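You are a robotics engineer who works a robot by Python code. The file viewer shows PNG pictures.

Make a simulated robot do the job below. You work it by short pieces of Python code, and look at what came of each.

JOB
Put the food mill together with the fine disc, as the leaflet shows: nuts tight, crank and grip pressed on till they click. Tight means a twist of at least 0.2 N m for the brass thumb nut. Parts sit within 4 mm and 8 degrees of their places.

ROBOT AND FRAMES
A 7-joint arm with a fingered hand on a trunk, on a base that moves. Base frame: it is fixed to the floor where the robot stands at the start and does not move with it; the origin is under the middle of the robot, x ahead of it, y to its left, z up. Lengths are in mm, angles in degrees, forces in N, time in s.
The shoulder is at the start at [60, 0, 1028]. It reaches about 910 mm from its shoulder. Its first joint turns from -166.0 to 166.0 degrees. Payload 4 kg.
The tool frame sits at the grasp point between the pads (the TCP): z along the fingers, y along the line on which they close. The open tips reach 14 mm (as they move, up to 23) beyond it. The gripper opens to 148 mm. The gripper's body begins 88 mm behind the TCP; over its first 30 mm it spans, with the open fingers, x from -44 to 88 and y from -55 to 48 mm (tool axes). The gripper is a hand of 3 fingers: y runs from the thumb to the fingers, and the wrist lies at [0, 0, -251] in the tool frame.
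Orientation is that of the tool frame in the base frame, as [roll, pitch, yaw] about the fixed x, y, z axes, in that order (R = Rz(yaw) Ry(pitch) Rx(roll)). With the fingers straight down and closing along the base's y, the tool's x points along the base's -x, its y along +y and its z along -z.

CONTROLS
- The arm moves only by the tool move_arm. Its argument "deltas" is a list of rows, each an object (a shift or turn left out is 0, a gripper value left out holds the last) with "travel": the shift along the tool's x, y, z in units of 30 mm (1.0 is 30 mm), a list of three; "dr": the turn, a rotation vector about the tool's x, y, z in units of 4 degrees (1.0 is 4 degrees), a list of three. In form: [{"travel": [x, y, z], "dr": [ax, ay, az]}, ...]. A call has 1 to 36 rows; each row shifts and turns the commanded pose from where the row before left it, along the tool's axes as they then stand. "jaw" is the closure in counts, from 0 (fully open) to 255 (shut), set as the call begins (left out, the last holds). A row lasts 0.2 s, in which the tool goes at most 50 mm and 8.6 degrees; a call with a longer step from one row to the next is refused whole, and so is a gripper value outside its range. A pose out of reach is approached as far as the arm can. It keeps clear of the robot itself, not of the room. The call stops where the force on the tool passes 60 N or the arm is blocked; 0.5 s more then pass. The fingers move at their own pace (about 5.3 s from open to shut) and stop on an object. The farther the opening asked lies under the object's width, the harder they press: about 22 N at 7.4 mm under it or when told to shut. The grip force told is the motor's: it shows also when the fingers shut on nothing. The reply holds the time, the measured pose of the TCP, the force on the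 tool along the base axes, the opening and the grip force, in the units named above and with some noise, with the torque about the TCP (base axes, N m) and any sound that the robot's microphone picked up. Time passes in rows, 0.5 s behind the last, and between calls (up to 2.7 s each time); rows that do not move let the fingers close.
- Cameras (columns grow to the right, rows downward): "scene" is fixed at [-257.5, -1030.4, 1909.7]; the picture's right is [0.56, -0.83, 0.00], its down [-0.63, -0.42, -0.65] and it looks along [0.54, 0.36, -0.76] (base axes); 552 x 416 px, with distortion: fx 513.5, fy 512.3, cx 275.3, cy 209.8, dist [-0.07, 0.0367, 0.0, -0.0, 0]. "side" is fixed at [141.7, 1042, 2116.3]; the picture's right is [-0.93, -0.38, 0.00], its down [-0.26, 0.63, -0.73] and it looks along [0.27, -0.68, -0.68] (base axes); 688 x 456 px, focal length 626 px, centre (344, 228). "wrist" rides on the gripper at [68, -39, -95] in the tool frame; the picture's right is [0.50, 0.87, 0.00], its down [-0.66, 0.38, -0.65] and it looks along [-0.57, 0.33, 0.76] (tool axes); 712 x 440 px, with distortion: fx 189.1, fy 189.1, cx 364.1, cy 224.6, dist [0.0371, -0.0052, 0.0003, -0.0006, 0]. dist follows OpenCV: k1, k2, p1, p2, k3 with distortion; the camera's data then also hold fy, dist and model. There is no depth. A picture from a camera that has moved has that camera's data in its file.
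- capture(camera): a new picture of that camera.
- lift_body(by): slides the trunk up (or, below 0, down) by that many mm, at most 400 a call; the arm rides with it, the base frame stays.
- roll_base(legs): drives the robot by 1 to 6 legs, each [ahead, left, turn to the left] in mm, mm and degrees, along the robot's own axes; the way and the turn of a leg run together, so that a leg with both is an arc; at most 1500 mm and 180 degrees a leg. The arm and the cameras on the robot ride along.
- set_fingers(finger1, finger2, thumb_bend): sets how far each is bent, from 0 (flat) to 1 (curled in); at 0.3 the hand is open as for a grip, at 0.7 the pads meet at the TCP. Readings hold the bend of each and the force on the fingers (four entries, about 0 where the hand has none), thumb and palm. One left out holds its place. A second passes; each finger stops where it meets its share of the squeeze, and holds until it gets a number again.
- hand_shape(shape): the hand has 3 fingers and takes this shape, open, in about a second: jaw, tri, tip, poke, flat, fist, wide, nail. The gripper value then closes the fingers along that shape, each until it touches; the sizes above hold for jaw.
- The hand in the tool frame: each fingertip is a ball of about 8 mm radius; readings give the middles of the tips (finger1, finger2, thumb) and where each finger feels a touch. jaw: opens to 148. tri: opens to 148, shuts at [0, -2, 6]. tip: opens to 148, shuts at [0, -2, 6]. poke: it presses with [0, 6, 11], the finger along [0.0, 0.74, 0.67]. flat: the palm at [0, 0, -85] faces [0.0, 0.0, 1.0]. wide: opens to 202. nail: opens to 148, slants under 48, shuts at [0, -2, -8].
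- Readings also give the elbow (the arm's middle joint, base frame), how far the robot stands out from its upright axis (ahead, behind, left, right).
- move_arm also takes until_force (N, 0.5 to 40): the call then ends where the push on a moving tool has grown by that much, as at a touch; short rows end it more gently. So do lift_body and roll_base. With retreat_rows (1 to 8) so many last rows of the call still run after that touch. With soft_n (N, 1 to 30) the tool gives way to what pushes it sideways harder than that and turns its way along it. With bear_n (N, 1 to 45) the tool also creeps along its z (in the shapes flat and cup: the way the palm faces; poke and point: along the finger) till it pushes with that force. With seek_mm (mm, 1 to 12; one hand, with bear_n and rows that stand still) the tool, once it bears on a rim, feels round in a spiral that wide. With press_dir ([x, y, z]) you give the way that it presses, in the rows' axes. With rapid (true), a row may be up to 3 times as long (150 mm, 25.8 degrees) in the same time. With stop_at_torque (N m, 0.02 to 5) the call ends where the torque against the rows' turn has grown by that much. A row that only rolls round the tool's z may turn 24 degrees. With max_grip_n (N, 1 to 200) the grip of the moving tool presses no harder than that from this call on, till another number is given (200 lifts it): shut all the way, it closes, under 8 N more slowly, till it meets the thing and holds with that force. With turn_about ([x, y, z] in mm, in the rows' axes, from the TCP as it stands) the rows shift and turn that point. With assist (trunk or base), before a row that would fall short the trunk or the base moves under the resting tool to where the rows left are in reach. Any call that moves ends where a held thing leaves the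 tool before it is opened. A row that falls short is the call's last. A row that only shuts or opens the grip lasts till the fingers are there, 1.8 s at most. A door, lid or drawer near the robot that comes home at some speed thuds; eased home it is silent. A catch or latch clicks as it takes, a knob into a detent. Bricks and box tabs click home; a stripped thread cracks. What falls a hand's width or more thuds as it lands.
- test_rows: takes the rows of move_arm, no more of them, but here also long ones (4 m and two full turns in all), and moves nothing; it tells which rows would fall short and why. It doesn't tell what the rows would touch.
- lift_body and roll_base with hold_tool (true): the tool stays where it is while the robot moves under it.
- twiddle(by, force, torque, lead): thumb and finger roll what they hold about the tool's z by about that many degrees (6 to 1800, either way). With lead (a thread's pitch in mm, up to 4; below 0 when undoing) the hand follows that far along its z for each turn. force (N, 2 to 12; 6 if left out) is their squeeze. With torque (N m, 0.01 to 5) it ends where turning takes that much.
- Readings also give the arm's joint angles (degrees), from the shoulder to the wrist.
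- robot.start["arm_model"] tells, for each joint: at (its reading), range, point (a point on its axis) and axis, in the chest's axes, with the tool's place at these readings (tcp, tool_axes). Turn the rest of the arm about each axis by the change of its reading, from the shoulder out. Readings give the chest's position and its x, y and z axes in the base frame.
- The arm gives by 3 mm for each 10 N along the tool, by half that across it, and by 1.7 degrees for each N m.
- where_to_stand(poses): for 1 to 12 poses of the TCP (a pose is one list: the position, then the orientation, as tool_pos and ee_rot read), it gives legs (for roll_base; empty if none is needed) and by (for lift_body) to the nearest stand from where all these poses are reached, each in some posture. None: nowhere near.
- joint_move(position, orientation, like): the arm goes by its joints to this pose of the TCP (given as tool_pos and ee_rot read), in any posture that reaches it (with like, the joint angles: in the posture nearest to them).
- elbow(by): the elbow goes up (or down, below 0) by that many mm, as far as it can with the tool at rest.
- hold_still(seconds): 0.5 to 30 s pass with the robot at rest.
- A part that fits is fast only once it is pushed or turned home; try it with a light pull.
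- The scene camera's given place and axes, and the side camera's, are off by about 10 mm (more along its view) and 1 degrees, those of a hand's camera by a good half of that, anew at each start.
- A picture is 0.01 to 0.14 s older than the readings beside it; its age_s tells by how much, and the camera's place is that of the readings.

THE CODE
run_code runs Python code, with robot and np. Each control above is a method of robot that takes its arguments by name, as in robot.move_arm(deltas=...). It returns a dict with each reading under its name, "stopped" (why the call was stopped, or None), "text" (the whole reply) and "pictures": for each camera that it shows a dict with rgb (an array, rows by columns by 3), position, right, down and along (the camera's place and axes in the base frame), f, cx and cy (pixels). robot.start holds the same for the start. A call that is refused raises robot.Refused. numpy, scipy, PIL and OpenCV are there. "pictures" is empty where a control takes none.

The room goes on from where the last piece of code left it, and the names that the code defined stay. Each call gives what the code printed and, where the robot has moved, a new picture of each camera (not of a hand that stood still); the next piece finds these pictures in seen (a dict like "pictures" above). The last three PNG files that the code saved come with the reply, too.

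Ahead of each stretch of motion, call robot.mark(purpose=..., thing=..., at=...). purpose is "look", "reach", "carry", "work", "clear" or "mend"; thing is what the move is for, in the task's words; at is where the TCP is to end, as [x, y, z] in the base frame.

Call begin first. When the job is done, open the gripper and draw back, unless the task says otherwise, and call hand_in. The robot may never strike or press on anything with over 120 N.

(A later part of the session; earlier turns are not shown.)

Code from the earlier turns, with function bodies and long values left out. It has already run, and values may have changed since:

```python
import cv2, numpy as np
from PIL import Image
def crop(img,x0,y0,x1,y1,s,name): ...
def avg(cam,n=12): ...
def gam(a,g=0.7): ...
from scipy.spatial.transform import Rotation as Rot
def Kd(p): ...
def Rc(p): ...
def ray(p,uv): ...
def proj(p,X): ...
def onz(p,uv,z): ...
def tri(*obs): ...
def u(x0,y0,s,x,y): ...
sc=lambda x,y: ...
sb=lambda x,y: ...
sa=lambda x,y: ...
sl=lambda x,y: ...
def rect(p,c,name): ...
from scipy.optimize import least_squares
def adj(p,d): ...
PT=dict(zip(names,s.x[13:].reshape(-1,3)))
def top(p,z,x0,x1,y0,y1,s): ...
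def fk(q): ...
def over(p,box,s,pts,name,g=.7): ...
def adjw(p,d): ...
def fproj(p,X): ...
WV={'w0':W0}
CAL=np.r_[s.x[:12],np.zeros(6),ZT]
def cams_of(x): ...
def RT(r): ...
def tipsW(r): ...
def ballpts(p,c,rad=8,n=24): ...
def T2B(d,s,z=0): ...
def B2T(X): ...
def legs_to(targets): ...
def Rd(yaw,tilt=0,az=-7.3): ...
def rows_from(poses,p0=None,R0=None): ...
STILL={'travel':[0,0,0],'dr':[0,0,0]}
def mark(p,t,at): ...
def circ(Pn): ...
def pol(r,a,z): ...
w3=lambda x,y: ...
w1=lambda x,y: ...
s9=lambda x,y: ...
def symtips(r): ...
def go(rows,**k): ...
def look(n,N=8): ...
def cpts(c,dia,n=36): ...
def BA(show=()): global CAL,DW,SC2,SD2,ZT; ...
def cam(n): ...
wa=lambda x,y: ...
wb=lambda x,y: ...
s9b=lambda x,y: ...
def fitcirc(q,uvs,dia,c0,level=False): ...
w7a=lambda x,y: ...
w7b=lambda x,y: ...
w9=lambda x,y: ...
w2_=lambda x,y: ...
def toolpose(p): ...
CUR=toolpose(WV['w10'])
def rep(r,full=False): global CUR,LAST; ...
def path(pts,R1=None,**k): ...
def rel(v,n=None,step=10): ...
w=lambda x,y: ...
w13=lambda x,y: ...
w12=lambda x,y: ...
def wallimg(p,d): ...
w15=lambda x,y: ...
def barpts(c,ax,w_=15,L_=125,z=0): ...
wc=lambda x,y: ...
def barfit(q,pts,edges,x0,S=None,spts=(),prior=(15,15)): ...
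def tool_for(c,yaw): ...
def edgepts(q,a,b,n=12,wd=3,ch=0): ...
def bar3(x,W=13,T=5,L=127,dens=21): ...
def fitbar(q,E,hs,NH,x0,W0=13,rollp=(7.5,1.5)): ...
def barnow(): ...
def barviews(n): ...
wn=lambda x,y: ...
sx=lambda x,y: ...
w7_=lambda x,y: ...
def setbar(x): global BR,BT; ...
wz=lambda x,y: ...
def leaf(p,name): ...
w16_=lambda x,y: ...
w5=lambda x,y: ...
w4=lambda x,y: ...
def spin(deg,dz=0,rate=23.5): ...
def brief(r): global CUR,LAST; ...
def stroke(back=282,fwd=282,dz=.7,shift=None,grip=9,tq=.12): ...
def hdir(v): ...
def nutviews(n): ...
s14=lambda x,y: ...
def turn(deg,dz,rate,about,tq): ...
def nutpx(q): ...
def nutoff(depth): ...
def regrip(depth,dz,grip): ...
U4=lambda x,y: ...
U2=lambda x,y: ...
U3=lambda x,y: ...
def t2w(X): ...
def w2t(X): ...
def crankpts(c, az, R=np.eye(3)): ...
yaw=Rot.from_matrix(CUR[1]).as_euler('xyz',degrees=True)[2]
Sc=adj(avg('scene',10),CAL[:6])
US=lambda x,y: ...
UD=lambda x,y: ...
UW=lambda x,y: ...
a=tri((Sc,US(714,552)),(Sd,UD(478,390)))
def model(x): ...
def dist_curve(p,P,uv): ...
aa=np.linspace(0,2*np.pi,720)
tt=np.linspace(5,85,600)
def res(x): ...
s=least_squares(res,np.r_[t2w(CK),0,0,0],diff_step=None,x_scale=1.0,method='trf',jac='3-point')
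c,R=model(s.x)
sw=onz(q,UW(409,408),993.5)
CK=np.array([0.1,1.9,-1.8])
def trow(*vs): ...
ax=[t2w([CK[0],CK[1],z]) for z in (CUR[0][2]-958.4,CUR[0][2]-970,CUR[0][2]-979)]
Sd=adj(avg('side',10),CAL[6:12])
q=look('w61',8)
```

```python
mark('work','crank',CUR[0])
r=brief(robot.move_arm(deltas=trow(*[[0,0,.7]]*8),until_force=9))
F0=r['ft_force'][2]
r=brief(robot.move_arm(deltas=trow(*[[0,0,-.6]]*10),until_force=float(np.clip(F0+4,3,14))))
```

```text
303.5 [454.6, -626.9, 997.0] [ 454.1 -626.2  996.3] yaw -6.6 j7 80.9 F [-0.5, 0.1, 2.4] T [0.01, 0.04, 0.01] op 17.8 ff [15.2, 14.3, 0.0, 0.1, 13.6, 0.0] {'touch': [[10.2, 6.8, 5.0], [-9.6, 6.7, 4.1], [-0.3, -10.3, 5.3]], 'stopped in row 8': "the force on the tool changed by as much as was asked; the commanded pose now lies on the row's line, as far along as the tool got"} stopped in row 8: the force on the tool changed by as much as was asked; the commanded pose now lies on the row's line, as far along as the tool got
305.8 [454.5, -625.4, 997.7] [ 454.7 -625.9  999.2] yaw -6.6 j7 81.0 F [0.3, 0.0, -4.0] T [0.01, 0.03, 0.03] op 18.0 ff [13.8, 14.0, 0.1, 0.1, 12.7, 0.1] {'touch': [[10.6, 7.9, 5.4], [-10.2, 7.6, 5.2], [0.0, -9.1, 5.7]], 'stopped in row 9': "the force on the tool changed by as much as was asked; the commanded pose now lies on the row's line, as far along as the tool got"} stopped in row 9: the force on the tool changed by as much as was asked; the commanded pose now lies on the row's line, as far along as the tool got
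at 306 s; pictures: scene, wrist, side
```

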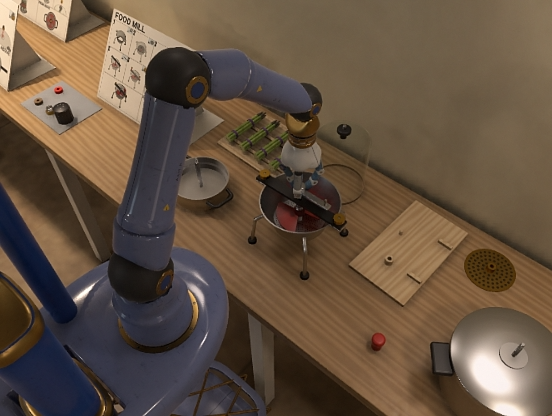

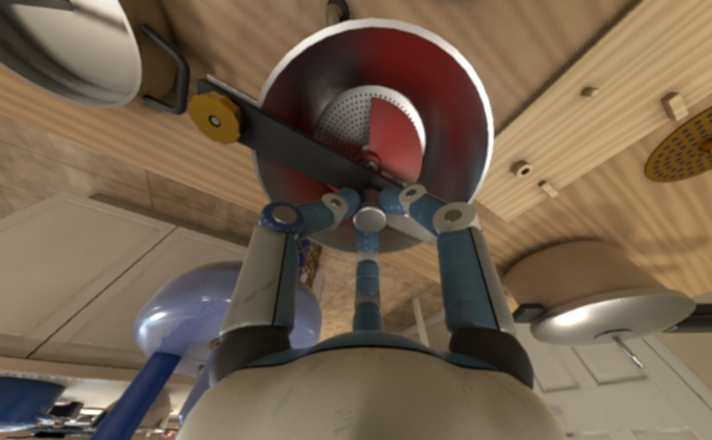

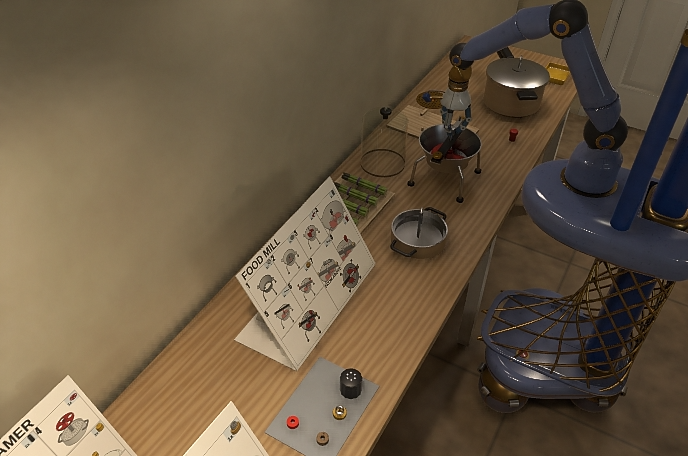

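```python
G=PT['grip top'];P0=CUR[0].copy()
mark('clear','crank',P0+[0,0,22])
r=go([STILL]*3+rel([0,0,22],3),jaw=174)
mark('reach','red grip',[G[0],G[1],838])
P0=CUR[0].copy()
r=go(path([P0+[-4,-6,30],[G[0]+22,G[1]+40,1020],[G[0],G[1],935],[G[0],G[1],872]],Rd(-6.6),step=36,blend=70))
q=look('w62',8)
over(q,(320,150,420,250),10,np.vstack([cpts(G,31,24),G,cpts([G[0],G[1],801],23,24),[CUR[0][0],CUR[0][1],G[2]]]),'a.png')
Sc=adj(avg('scene',10),CAL[:6]);over(Sc,(255,160,355,240),11,None,'b.png')
Sd=adj(avg('side',10),CAL[6:12]);over(Sd,(415,105,490,175),14,None,'c.png')
```

```text
tool_pos: [453.7, -625.9, 1021.6] | ee_rot: [179.7, -0.1, -6.6] | ft_force: [-0.4, 1.3, 1.3] | ft_torque: [0.01, 0.0, 0.03] | opening: 46.9 | grasp_force: 0.1 | shape: tip | finger forces: [0.0, 0.1, 0.1, 0.0, 0.0, 0.1] | fingertips: [[26.6, 15.8, 6.6], [-26.6, 15.9, 6.0], [-0.2, -30.9, 6.4]] | joint angles: [-12.6, 22.3, -17.0, 106.2, 7.7, 52.5, 81.7] | joints allow a turn about the tool's z of: [130.0, -310.0]
   cam-derived pose [ 453.8 -625.7 1021.9] [179.77, -0.14, -6.7]
tool_pos: [288.1, -941.8, 870.6] | ee_rot: [-180.0, -0.1, -6.7] | ft_force: [0.0, 0.6, -0.2] | ft_torque: [-0.02, -0.01, -0.02] | opening: 46.9 | grasp_force: 0.0 | shape: tip | finger forces: [0.0, 0.0, 0.0, 0.0, 0.0, 0.0] | fingertips: [[26.6, 15.8, 6.6], [-26.6, 15.9, 6.0], [-0.2, -30.9, 6.4]] | joint angles: [33.4, 43.4, -18.8, 104.1, 22.2, 36.1, 23.9] | joints allow a turn about the tool's z of: [180.0, -260.0]
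   cam-derived pose [ 287.3 -941.2  870.3] [179.97, -0.1, -6.67]
at 312 s; pictures: scene, wrist, side, a.png, b.png, c.png
```

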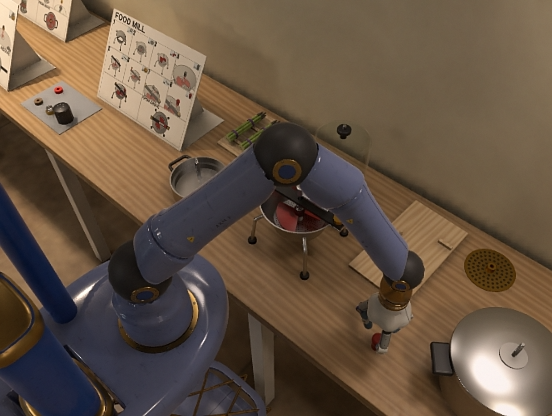

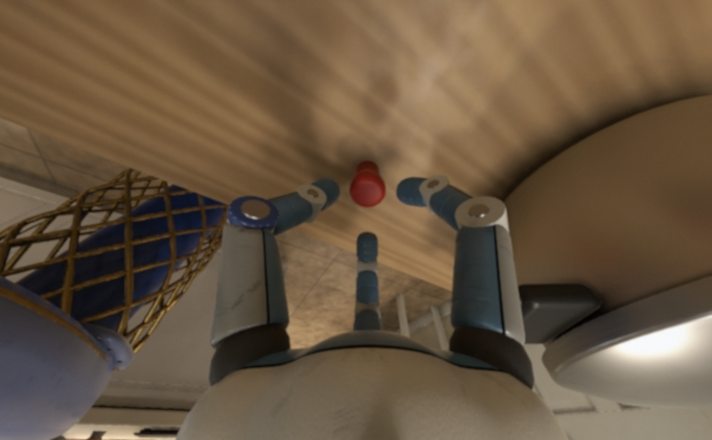

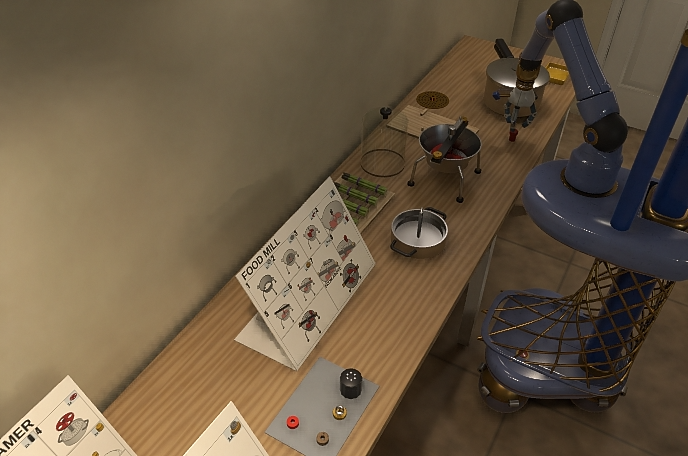

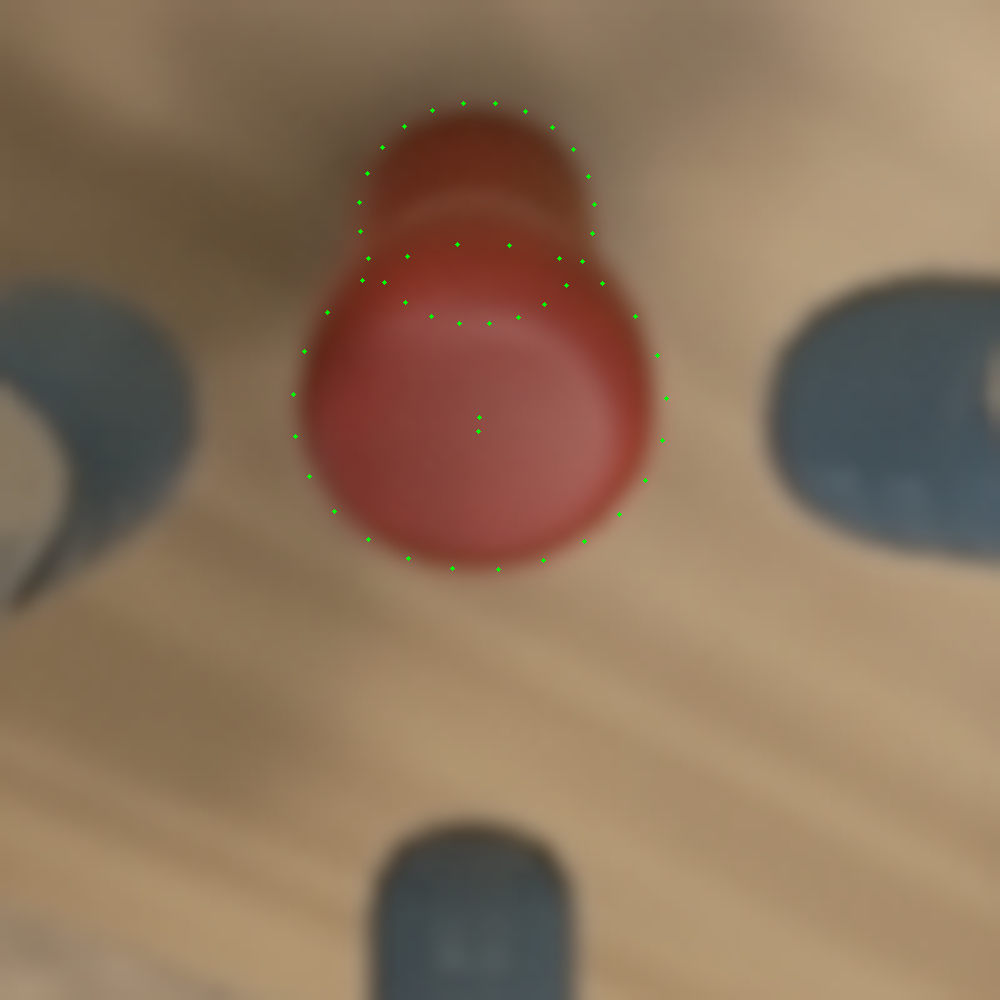

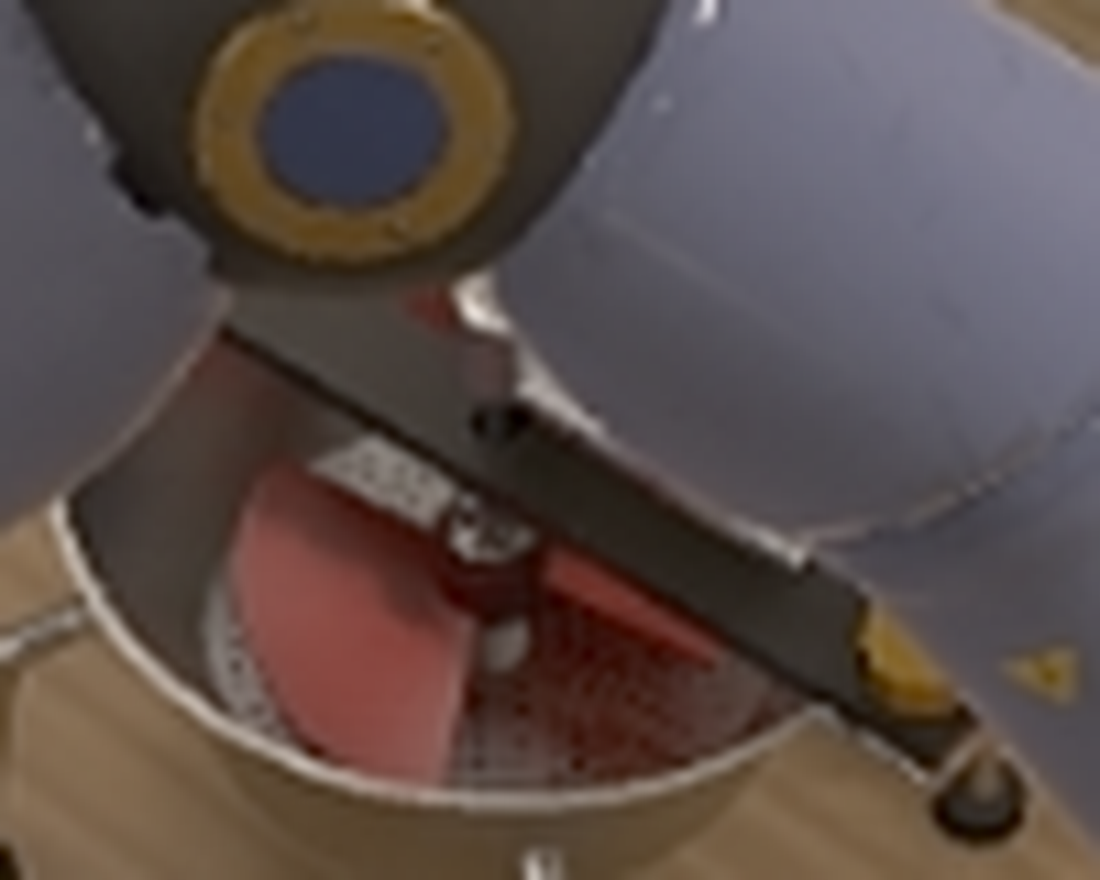

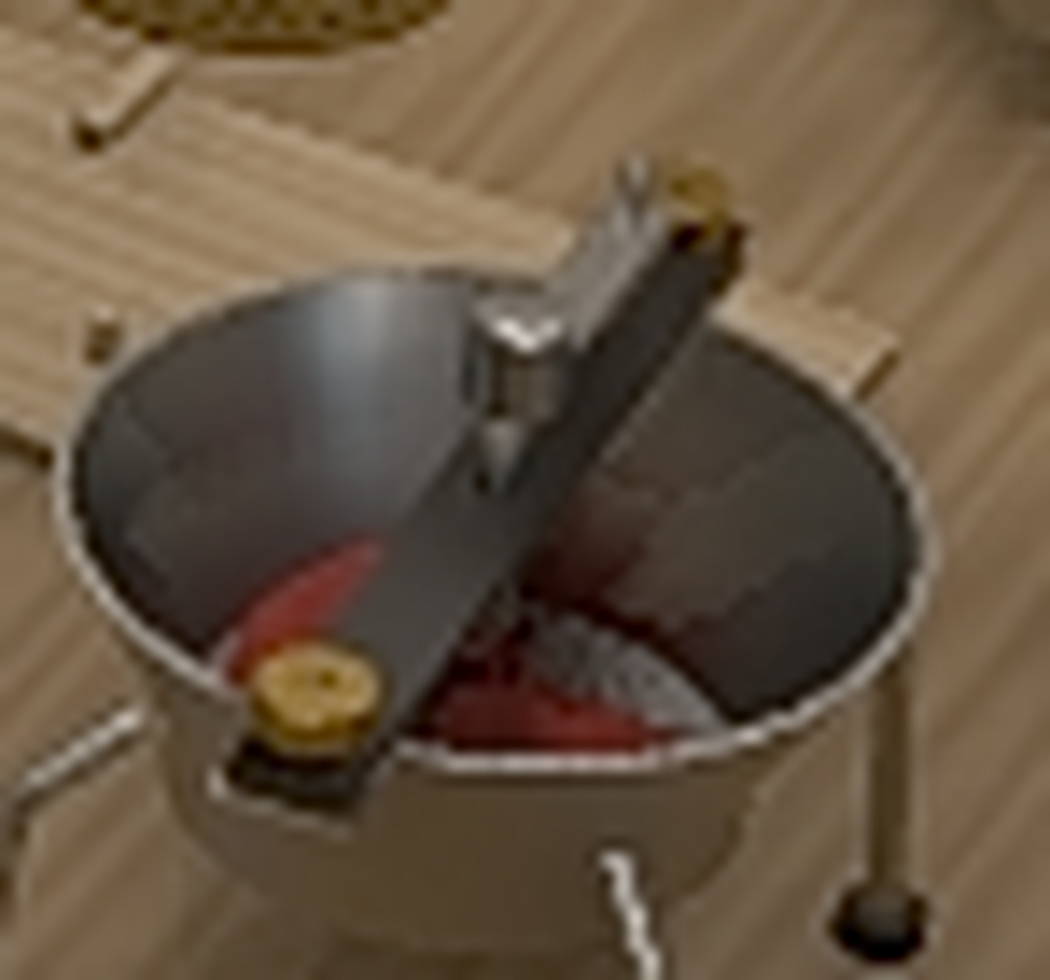

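```python
best=[]
for n in WV:
    p=cam(n);X=G-np.array(p['position']);c=X@np.array(p['along'])/np.linalg.norm(X)
    if c>.4:
        uv=proj(p,[G-[0,0,15]])[0]
        if 25<uv[0]<687 and 25<uv[1]<415:
            px=np.asarray(p['rgb'],float)[int(uv[1]),int(uv[0])]
            if px[0]>2*px[1]: best.append((round(np.linalg.norm(X)),n,np.round(uv).tolist(),round(np.degrees(np.arcsin(-X[2]/np.linalg.norm(X))))))
best=sorted(best)
for b in best:print(b)
ims=[]
for b in sorted(best,key=lambda b:b[3])[:5]+[b for b in best if b[1]=='w53']:
    x,y=map(int,b[2]);over(cam(b[1]),(x-18,y-18,x+18,y+18),12,[[G[0],G[1],z] for z in (800.6,810,820,830,840)],'t.png');ims.append(np.array(Image.open('t.png')));print(b)
while len(ims)<6: ims.append(ims[-1]*0)
Image.fromarray(np.vstack([np.hstack(ims[:3]),np.hstack(ims[3:6])])).save('a.png')
import os;os.remove('t.png')
```

```text
(160, 'w62', [367.0, 182.0], 59)
(318, 'w11', [518.0, 259.0], 28)
(321, 'w10', [519.0, 259.0], 28)
(345, 'w48', [605.0, 71.0], 45)
(346, 'w49', [599.0, 78.0], 45)
(408, 'w50', [418.0, 258.0], 36)
(411, 'w15', [207.0, 151.0], 46)
(411, 'w53', [332.0, 261.0], 35)
(447, 'w54', [376.0, 210.0], 52)
(462, 'w19', [223.0, 268.0], 27)
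(509, 'w18', [245.0, 236.0], 36)
(563, 'w33', [567.0, 257.0], 25)
(1443, 'w58', [634.0, 332.0], 13)
(1472, 'w5', [650.0, 330.0], 13)
(1443, 'w58', [634.0, 332.0], 13)
(1472, 'w5', [650.0, 330.0], 13)
(563, 'w33', [567.0, 257.0], 25)
(462, 'w19', [223.0, 268.0], 27)
(318, 'w11', [518.0, 259.0], 28)
(411, 'w53', [332.0, 261.0], 35)
at 312 s; pictures: a.png
```

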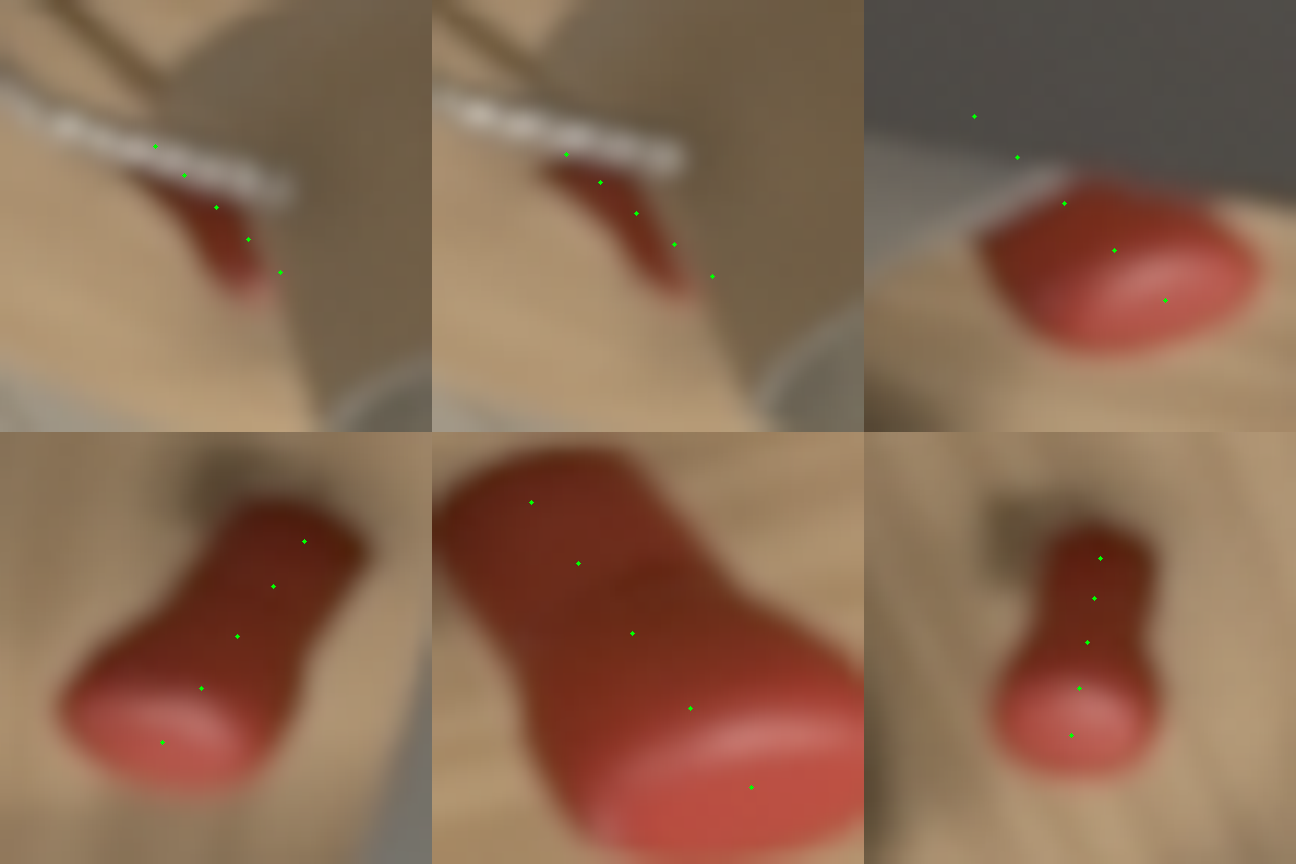

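```python
r=go(path([[G[0]-.2,G[1]+.1,850],[G[0]-.2,G[1]+.1,819]],CUR[1],step=13,blend=8))
r=rep(robot.move_arm(deltas=[STILL]*9,jaw=255,max_grip_n=14))
q=look('w63',8);ZG=(r['tool_pos'][2]+CUR[0][2])/2
over(q,(320,160,420,260),10,np.vstack([cpts([CUR[0][0],CUR[0][1],835],30,24),cpts([CUR[0][0],CUR[0][1],801],22,24)]),'a.png')
```

```text
tool_pos: [288.5, -941.4, 818.5] | ee_rot: [-180.0, -0.1, -6.7] | ft_force: [-0.3, -0.2, -0.1] | ft_torque: [0.03, 0.01, 0.0] | opening: 46.9 | grasp_force: 0.1 | shape: tip | finger forces: [0.0, 0.1, 0.0, 0.0, 0.0, 0.1] | fingertips: [[26.6, 15.8, 6.6], [-26.6, 15.9, 6.0], [-0.2, -30.9, 6.4]] | joint angles: [35.5, 50.0, -16.0, 102.7, 24.5, 30.6, 22.3] | joints allow a turn about the tool's z of: [180.0, -260.0]
   cam-derived pose [ 289.6 -941.2  819.2] [-179.97, -0.1, -6.6]
tool_pos: [288.5, -941.3, 818.7] | ee_rot: [-180.0, -0.1, -6.6] | ft_force: [-0.3, 0.0, 0.3] | mean force: [-0.09, -0.07, -0.06] | ft_torque: [-0.01, 0.07, 0.0] | opening: 20.4 | grasp_force: 13.8 | shape: tip | finger forces: [11.5, 13.3, 0.1, 0.0, 11.7, 0.1] | fingertips: [[14.0, 7.0, 5.4], [-15.0, 9.6, 4.8], [-0.3, -15.8, 4.6]] | touch: [[8.9, 6.3, 4.9], [-10.7, 6.5, 4.8], [-1.8, -11.2, 5.4]] | joint angles: [35.5, 50.0, -15.9, 102.8, 24.5, 30.6, 22.2] | joints allow a turn about the tool's z of: [180.0, -260.0]
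   cam-derived pose [ 289.6 -941.   819.3] [-179.98, -0.13, -6.59]
at 317 s; pictures: scene, wrist, side, a.png
```

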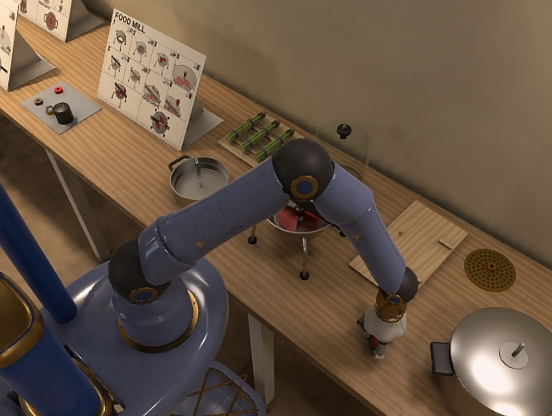

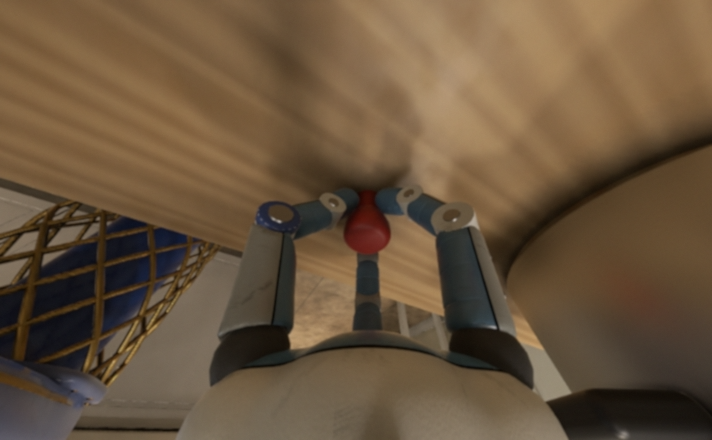

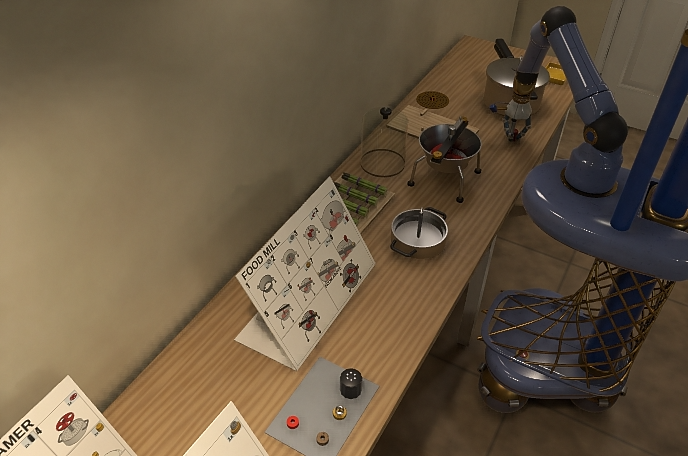

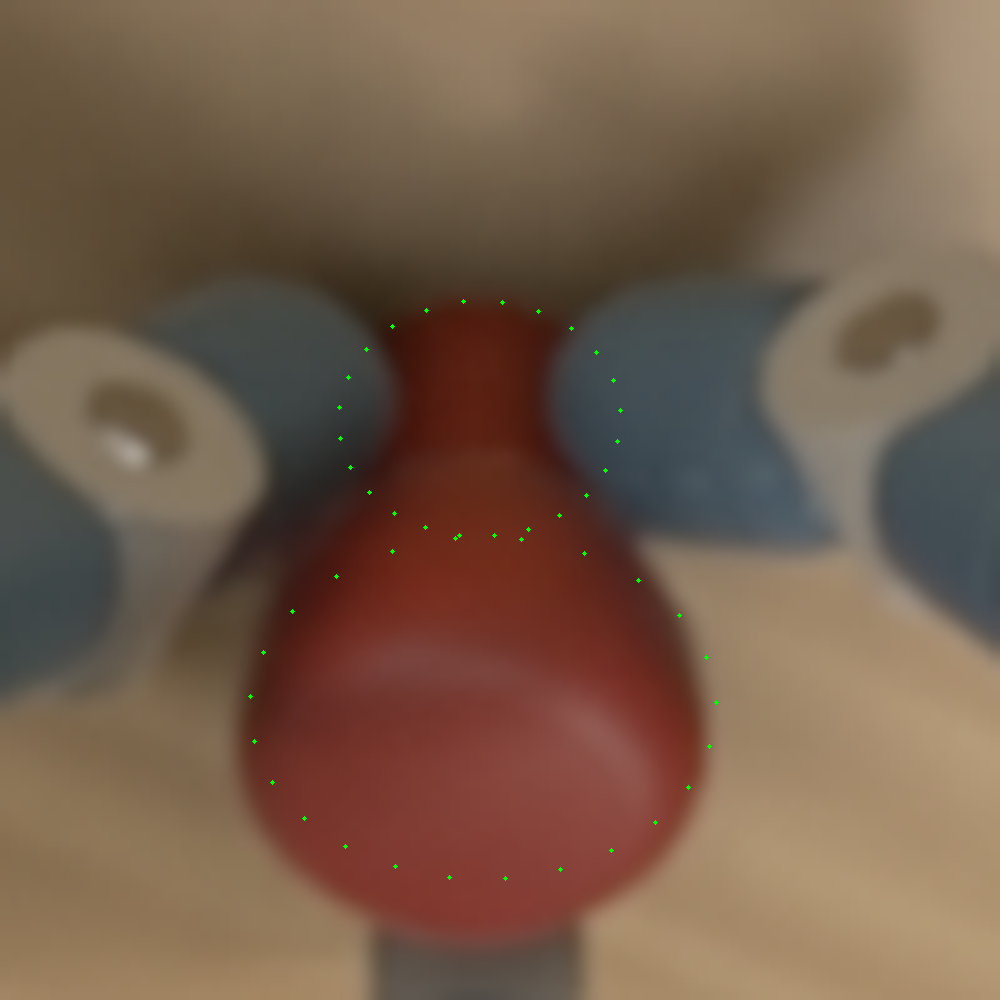

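```python
PIN=np.array([446.6,-700.3,1000.])
mark('carry','red grip',[PIN[0],PIN[1],1003])
P0=CUR[0].copy()
rows=rel([0,0,14],3)+path([P0+[0,0,130],[340,-862,1062],[PIN[0]+.8,PIN[1],1058]],Rd(-6.6),p0=P0+[0,0,14],step=32,blend=70)
r=go(rows)
q=look('w64',8)
over(q,(320,160,420,260),10,np.vstack([cpts(t2w([0,0,-15.7]),30,24),cpts(t2w([0,0,18.3]),22,24),PIN,PIN-[0,0,15]]),'a.png')
Sc=adj(avg('scene',10),CAL[:6]);over(Sc,(285,165,350,230),16,[PIN,PIN-[0,0,15]],'b.png')
Sd=adj(avg('side',10),CAL[6:12]);over(Sd,(435,85,490,140),18,[PIN,PIN-[0,0,15]],'c.png')
```

```text
tool_pos: [447.4, -699.6, 1057.0] | ee_rot: [-179.9, 0.2, -6.6] | ft_force: [0.5, -0.1, -0.8] | ft_torque: [-0.01, 0.01, 0.03] | opening: 20.0 | grasp_force: 13.7 | shape: tip | finger forces: [11.4, 14.0, 0.1, 0.0, 11.5, 0.0] | fingertips: [[12.4, 7.8, 5.3], [-15.0, 9.6, 4.8], [-0.3, -15.8, 4.6]] | touch: [[7.8, 5.8, 4.7], [-10.7, 7.4, 5.2], [-2.5, -10.6, 5.9]] | joint angles: [-5.1, 21.4, -20.0, 100.7, 8.4, 59.6, 71.6] | joints allow a turn about the tool's z of: [140.0, -260.0]
   cam-derived pose [ 447.7 -698.9 1058. ] [-179.84, 0.13, -6.63]
at 321 s; pictures: scene, wrist, side, a.png, b.png, c.png
```

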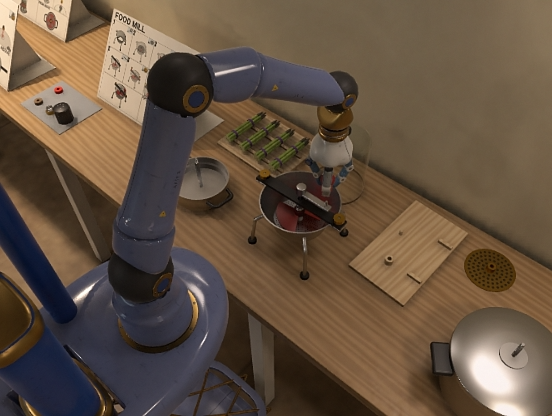

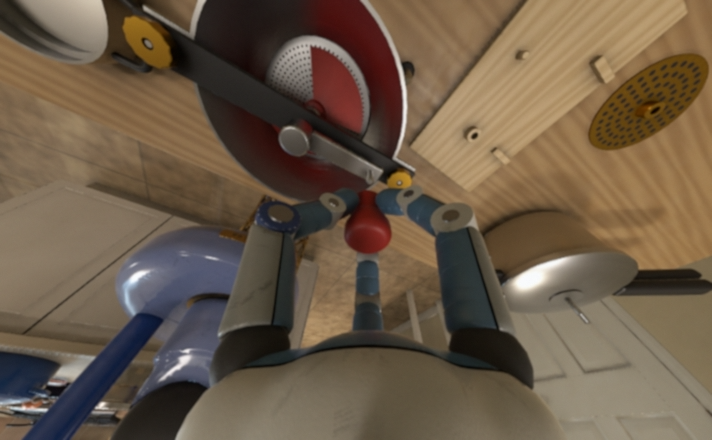

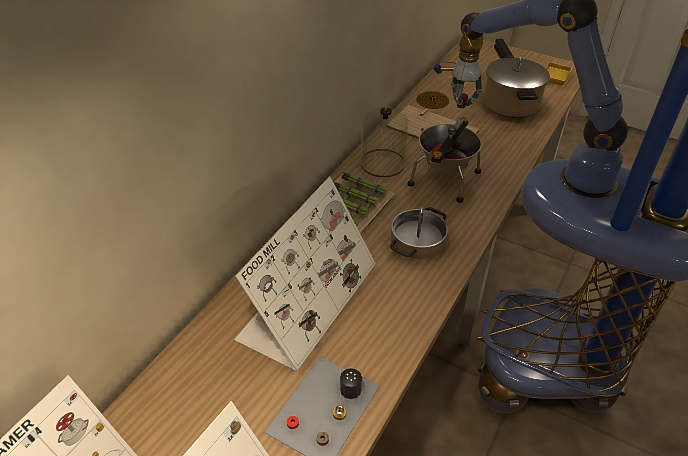

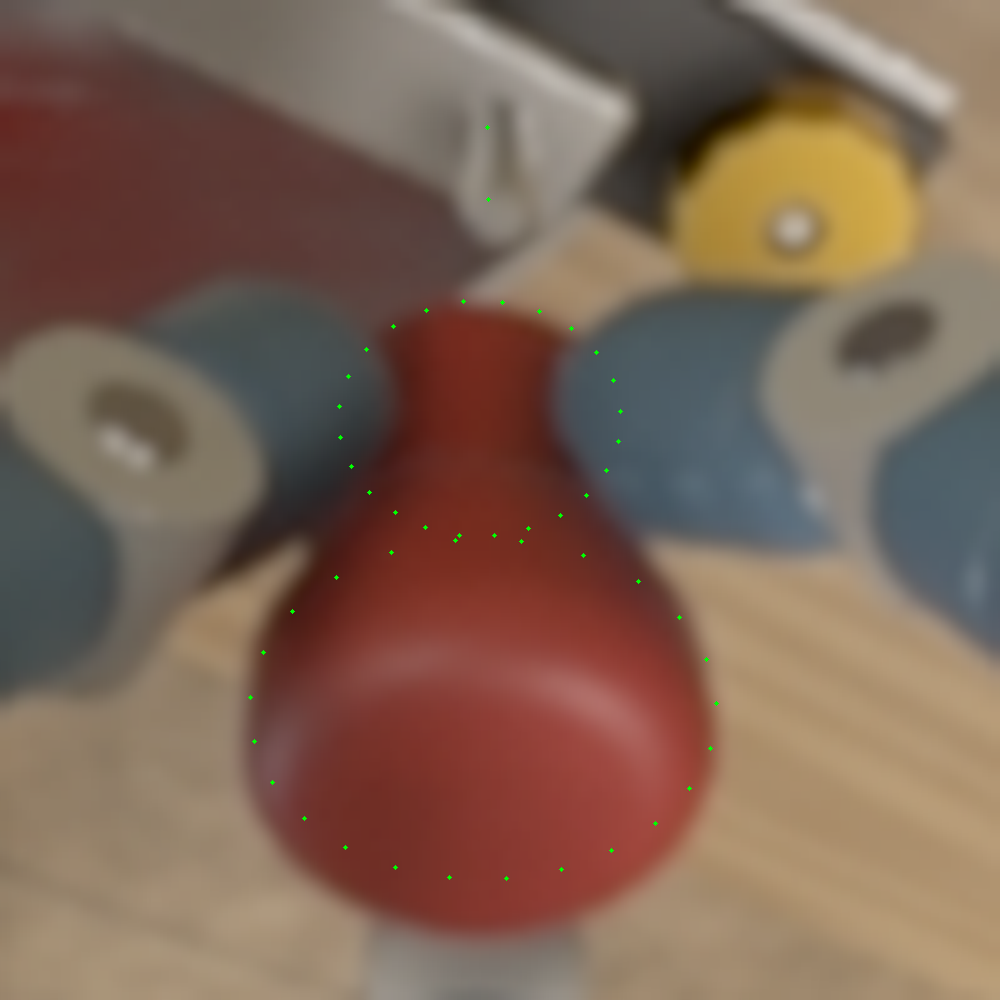

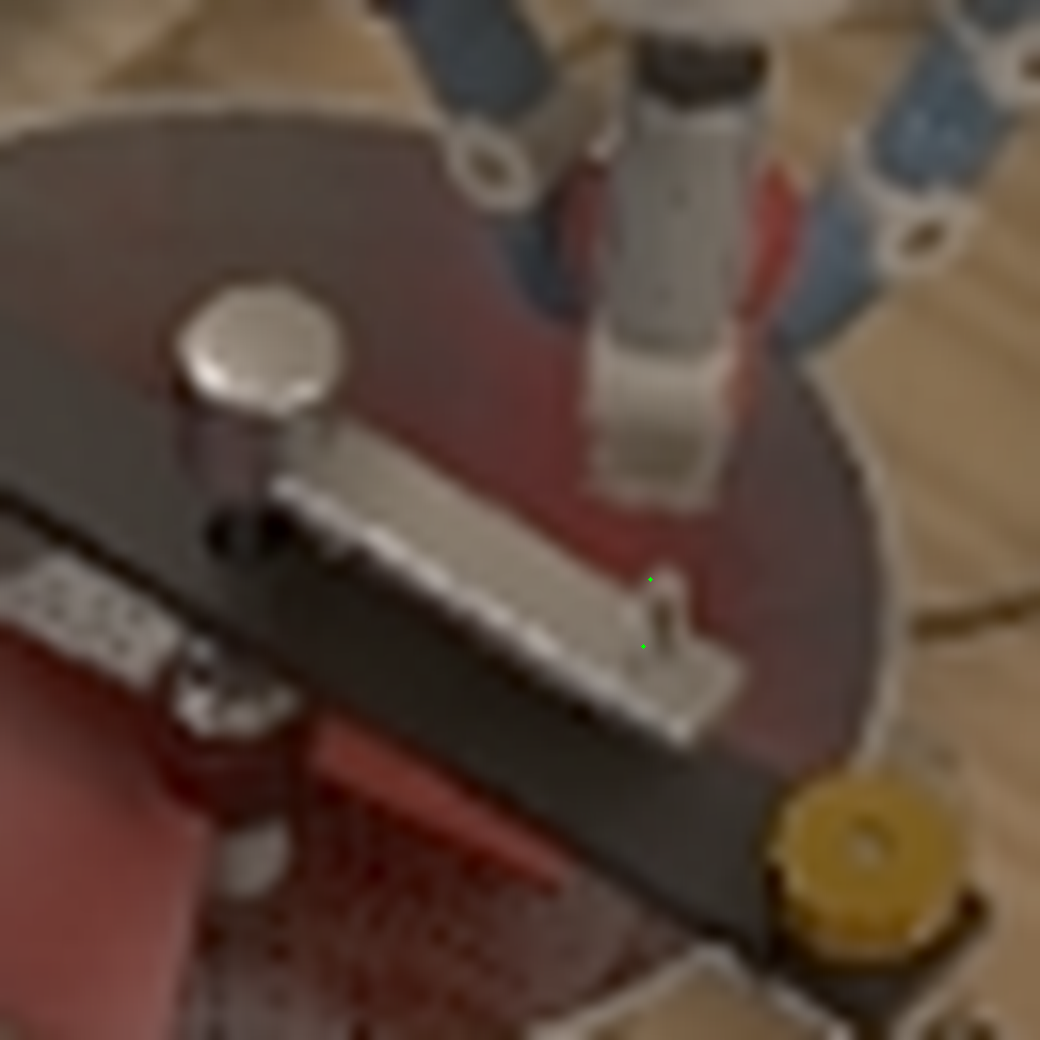

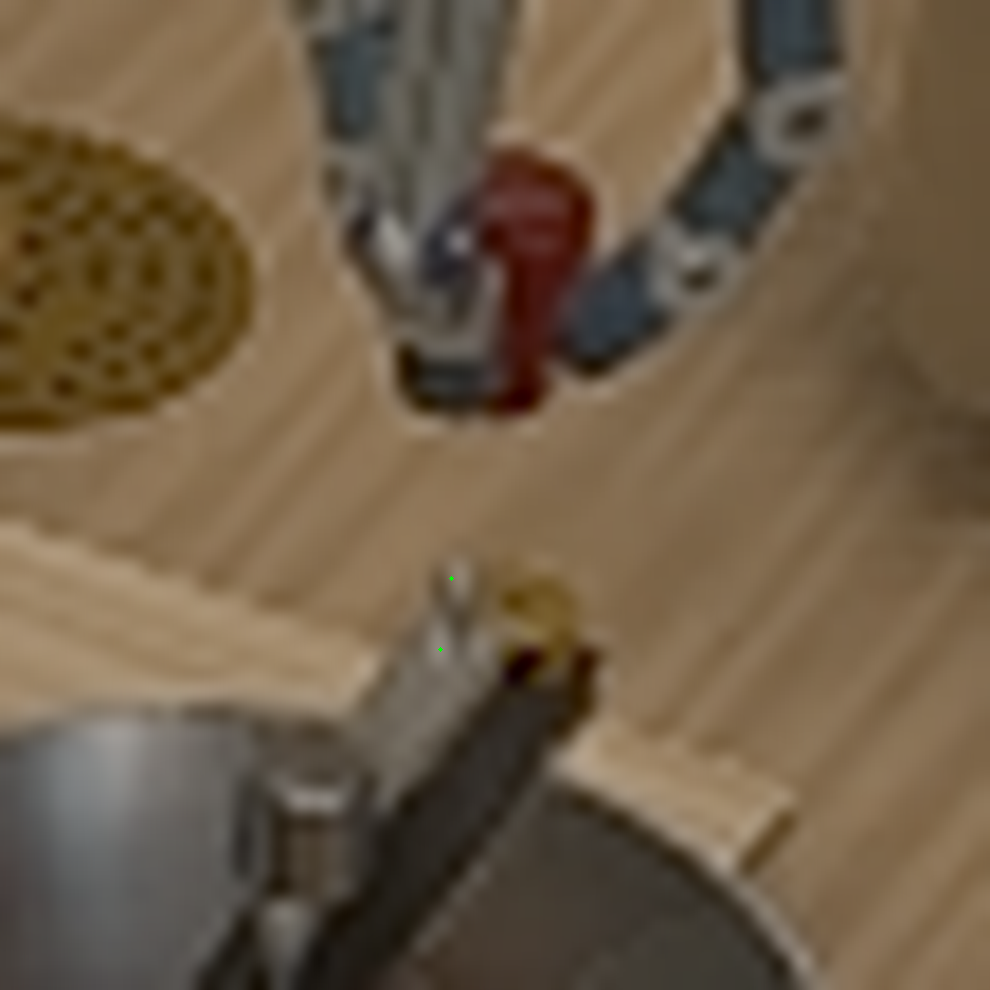

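```python
UW=lambda x,y:u(320,160,10,x,y);US=lambda x,y:u(285,165,16,x,y);UD=lambda x,y:u(435,85,18,x,y)
a=tri((q,UW(496,215)),(Sc,US(665,582)),(Sd,UD(455,577)));print('pin top',a,w2t(a[0]))
a=tri((q,UW(497,133)),(Sc,US(657,655)));print('pin base',a,w2t(a[0]))
a=tri((q,UW(794,229)),(Sc,US(866,850)));print('stud',a,w2t(a[0]))
a=tri((q,UW(636,110)),(Sc,US(745,668)));print('arm corner',a,w2t(a[0]))
for z in (1000,1001,1002): print(z,w2t(onz(q,UW(496,215),z)))
for z in (984,985,986): print(z,w2t(onz(q,UW(497,133),z)))
T=[]
for i in range(10):
    rr=robot.capture(camera='wrist')
    if 'touch' in rr: T.append(rr['touch'])
print(len(T),list(rr.keys()))
if T:
    T=np.mean(T,0);A=2*(T[1:,:2]-T[0,:2]);cc=np.linalg.solve(A,(T[1:,:2]**2).sum(1)-(T[0,:2]**2).sum());print(T,cc,np.linalg.norm(T[0,:2]-cc))
over(q,(350,165,390,205),25,np.vstack([cpts(t2w([-1.1,.2,18.3]),22.5,40)]),'a.png',.8)
```

```text
pin top (array([ 446.3, -701.8, 1000.2]), [0.8, 0.9, 0.7]) [-0.9  3.2 57.8]
pin base (array([ 446.4, -702.1,  984.5]), [0.6, 0.6]) [-0.7  3.5 73.5]
stud (array([ 442.5, -740.5,  969.6]), [0.4, 0.4]) [-0.1 42.2 88.3]
arm corner (array([ 453.1, -713.8,  982.5]), [0.0, 0.0]) [ 7.3 14.4 75.4]
1000 [-1.9  3.2 58. ]
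1001 [-1.4  2.9 57. ]
1002 [-0.9  2.6 56. ]
984 [-1.2  3.2 74. ]
985 [-0.8  2.9 73. ]
986 [-0.4  2.6 72. ]
0 ['stopped', 'text', 'taken', 'pictures']
at 321 s; pictures: a.png
```

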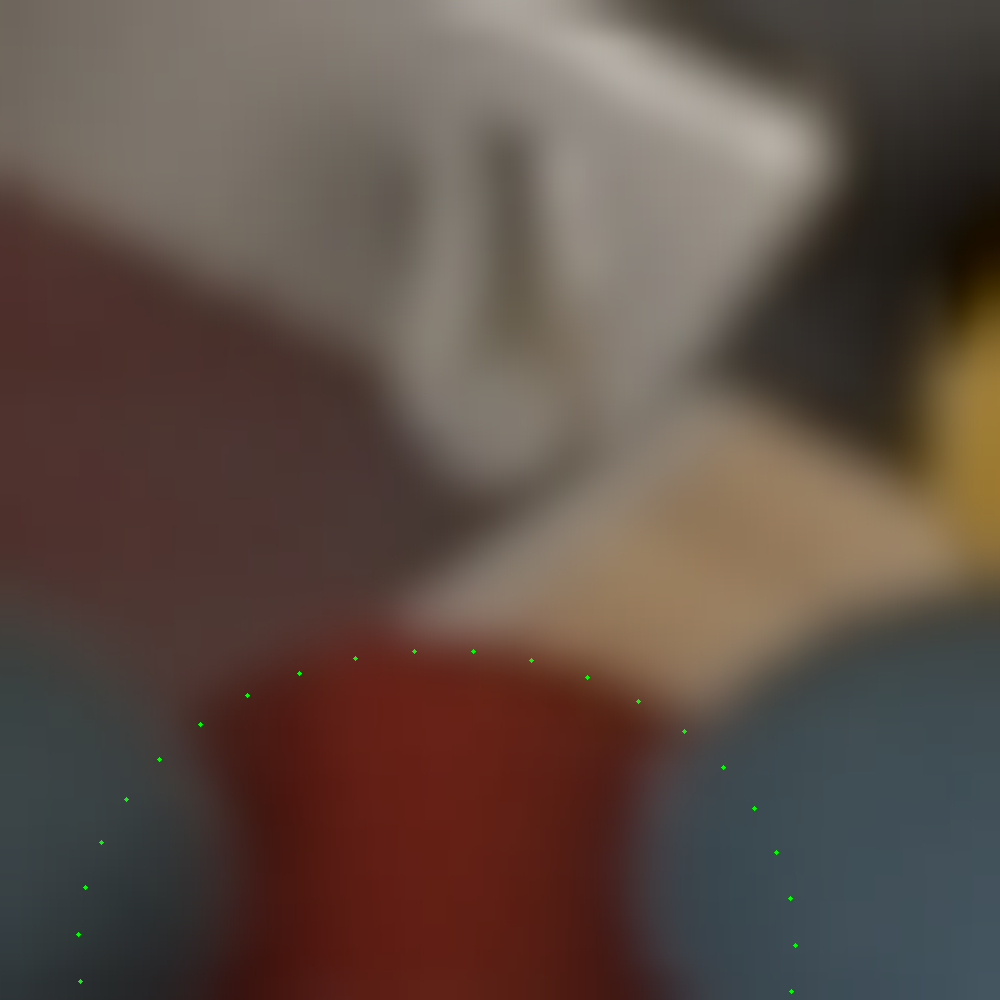

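```python
GK=np.array([-.9,-.2,18.3])
r=go(trow([-.1,1.2,6],[-.1,1.4,11],[0,.7,11],[0,0,7]))
q=look('w65',8)
ax=[t2w([GK[0],GK[1],CUR[0][2]-984.7])]
over(q,(345,165,395,215),20,np.vstack([ax,cpts(ax[0],7,14),cpts(t2w(GK),22.5,30)]),'a.png',.7)
over(q,(345,165,395,215),20,None,'b.png',.7)
```

```text
tool_pos: [446.3, -704.0, 1023.1] | ee_rot: [-179.8, 0.2, -6.6] | ft_force: [0.3, 0.9, -0.2] | ft_torque: [0.0, 0.02, 0.0] | opening: 19.9 | grasp_force: 14.2 | shape: tip | finger forces: [11.7, 14.1, 0.1, 0.0, 10.8, 0.0] | fingertips: [[12.4, 7.8, 5.3], [-15.0, 9.6, 4.8], [-0.3, -15.8, 4.6]] | touch: [[8.1, 5.6, 5.4], [-11.0, 7.4, 4.8], [-1.9, -11.3, 4.3]] | joint angles: [-4.1, 24.2, -19.5, 103.3, 9.9, 54.3, 69.8] | joints allow a turn about the tool's z of: [140.0, -300.0]
   cam-derived pose [ 446.9 -702.6 1023.7] [-179.78, 0.07, -6.63]
at 323 s; pictures: scene, wrist, side, a.png, b.png
```

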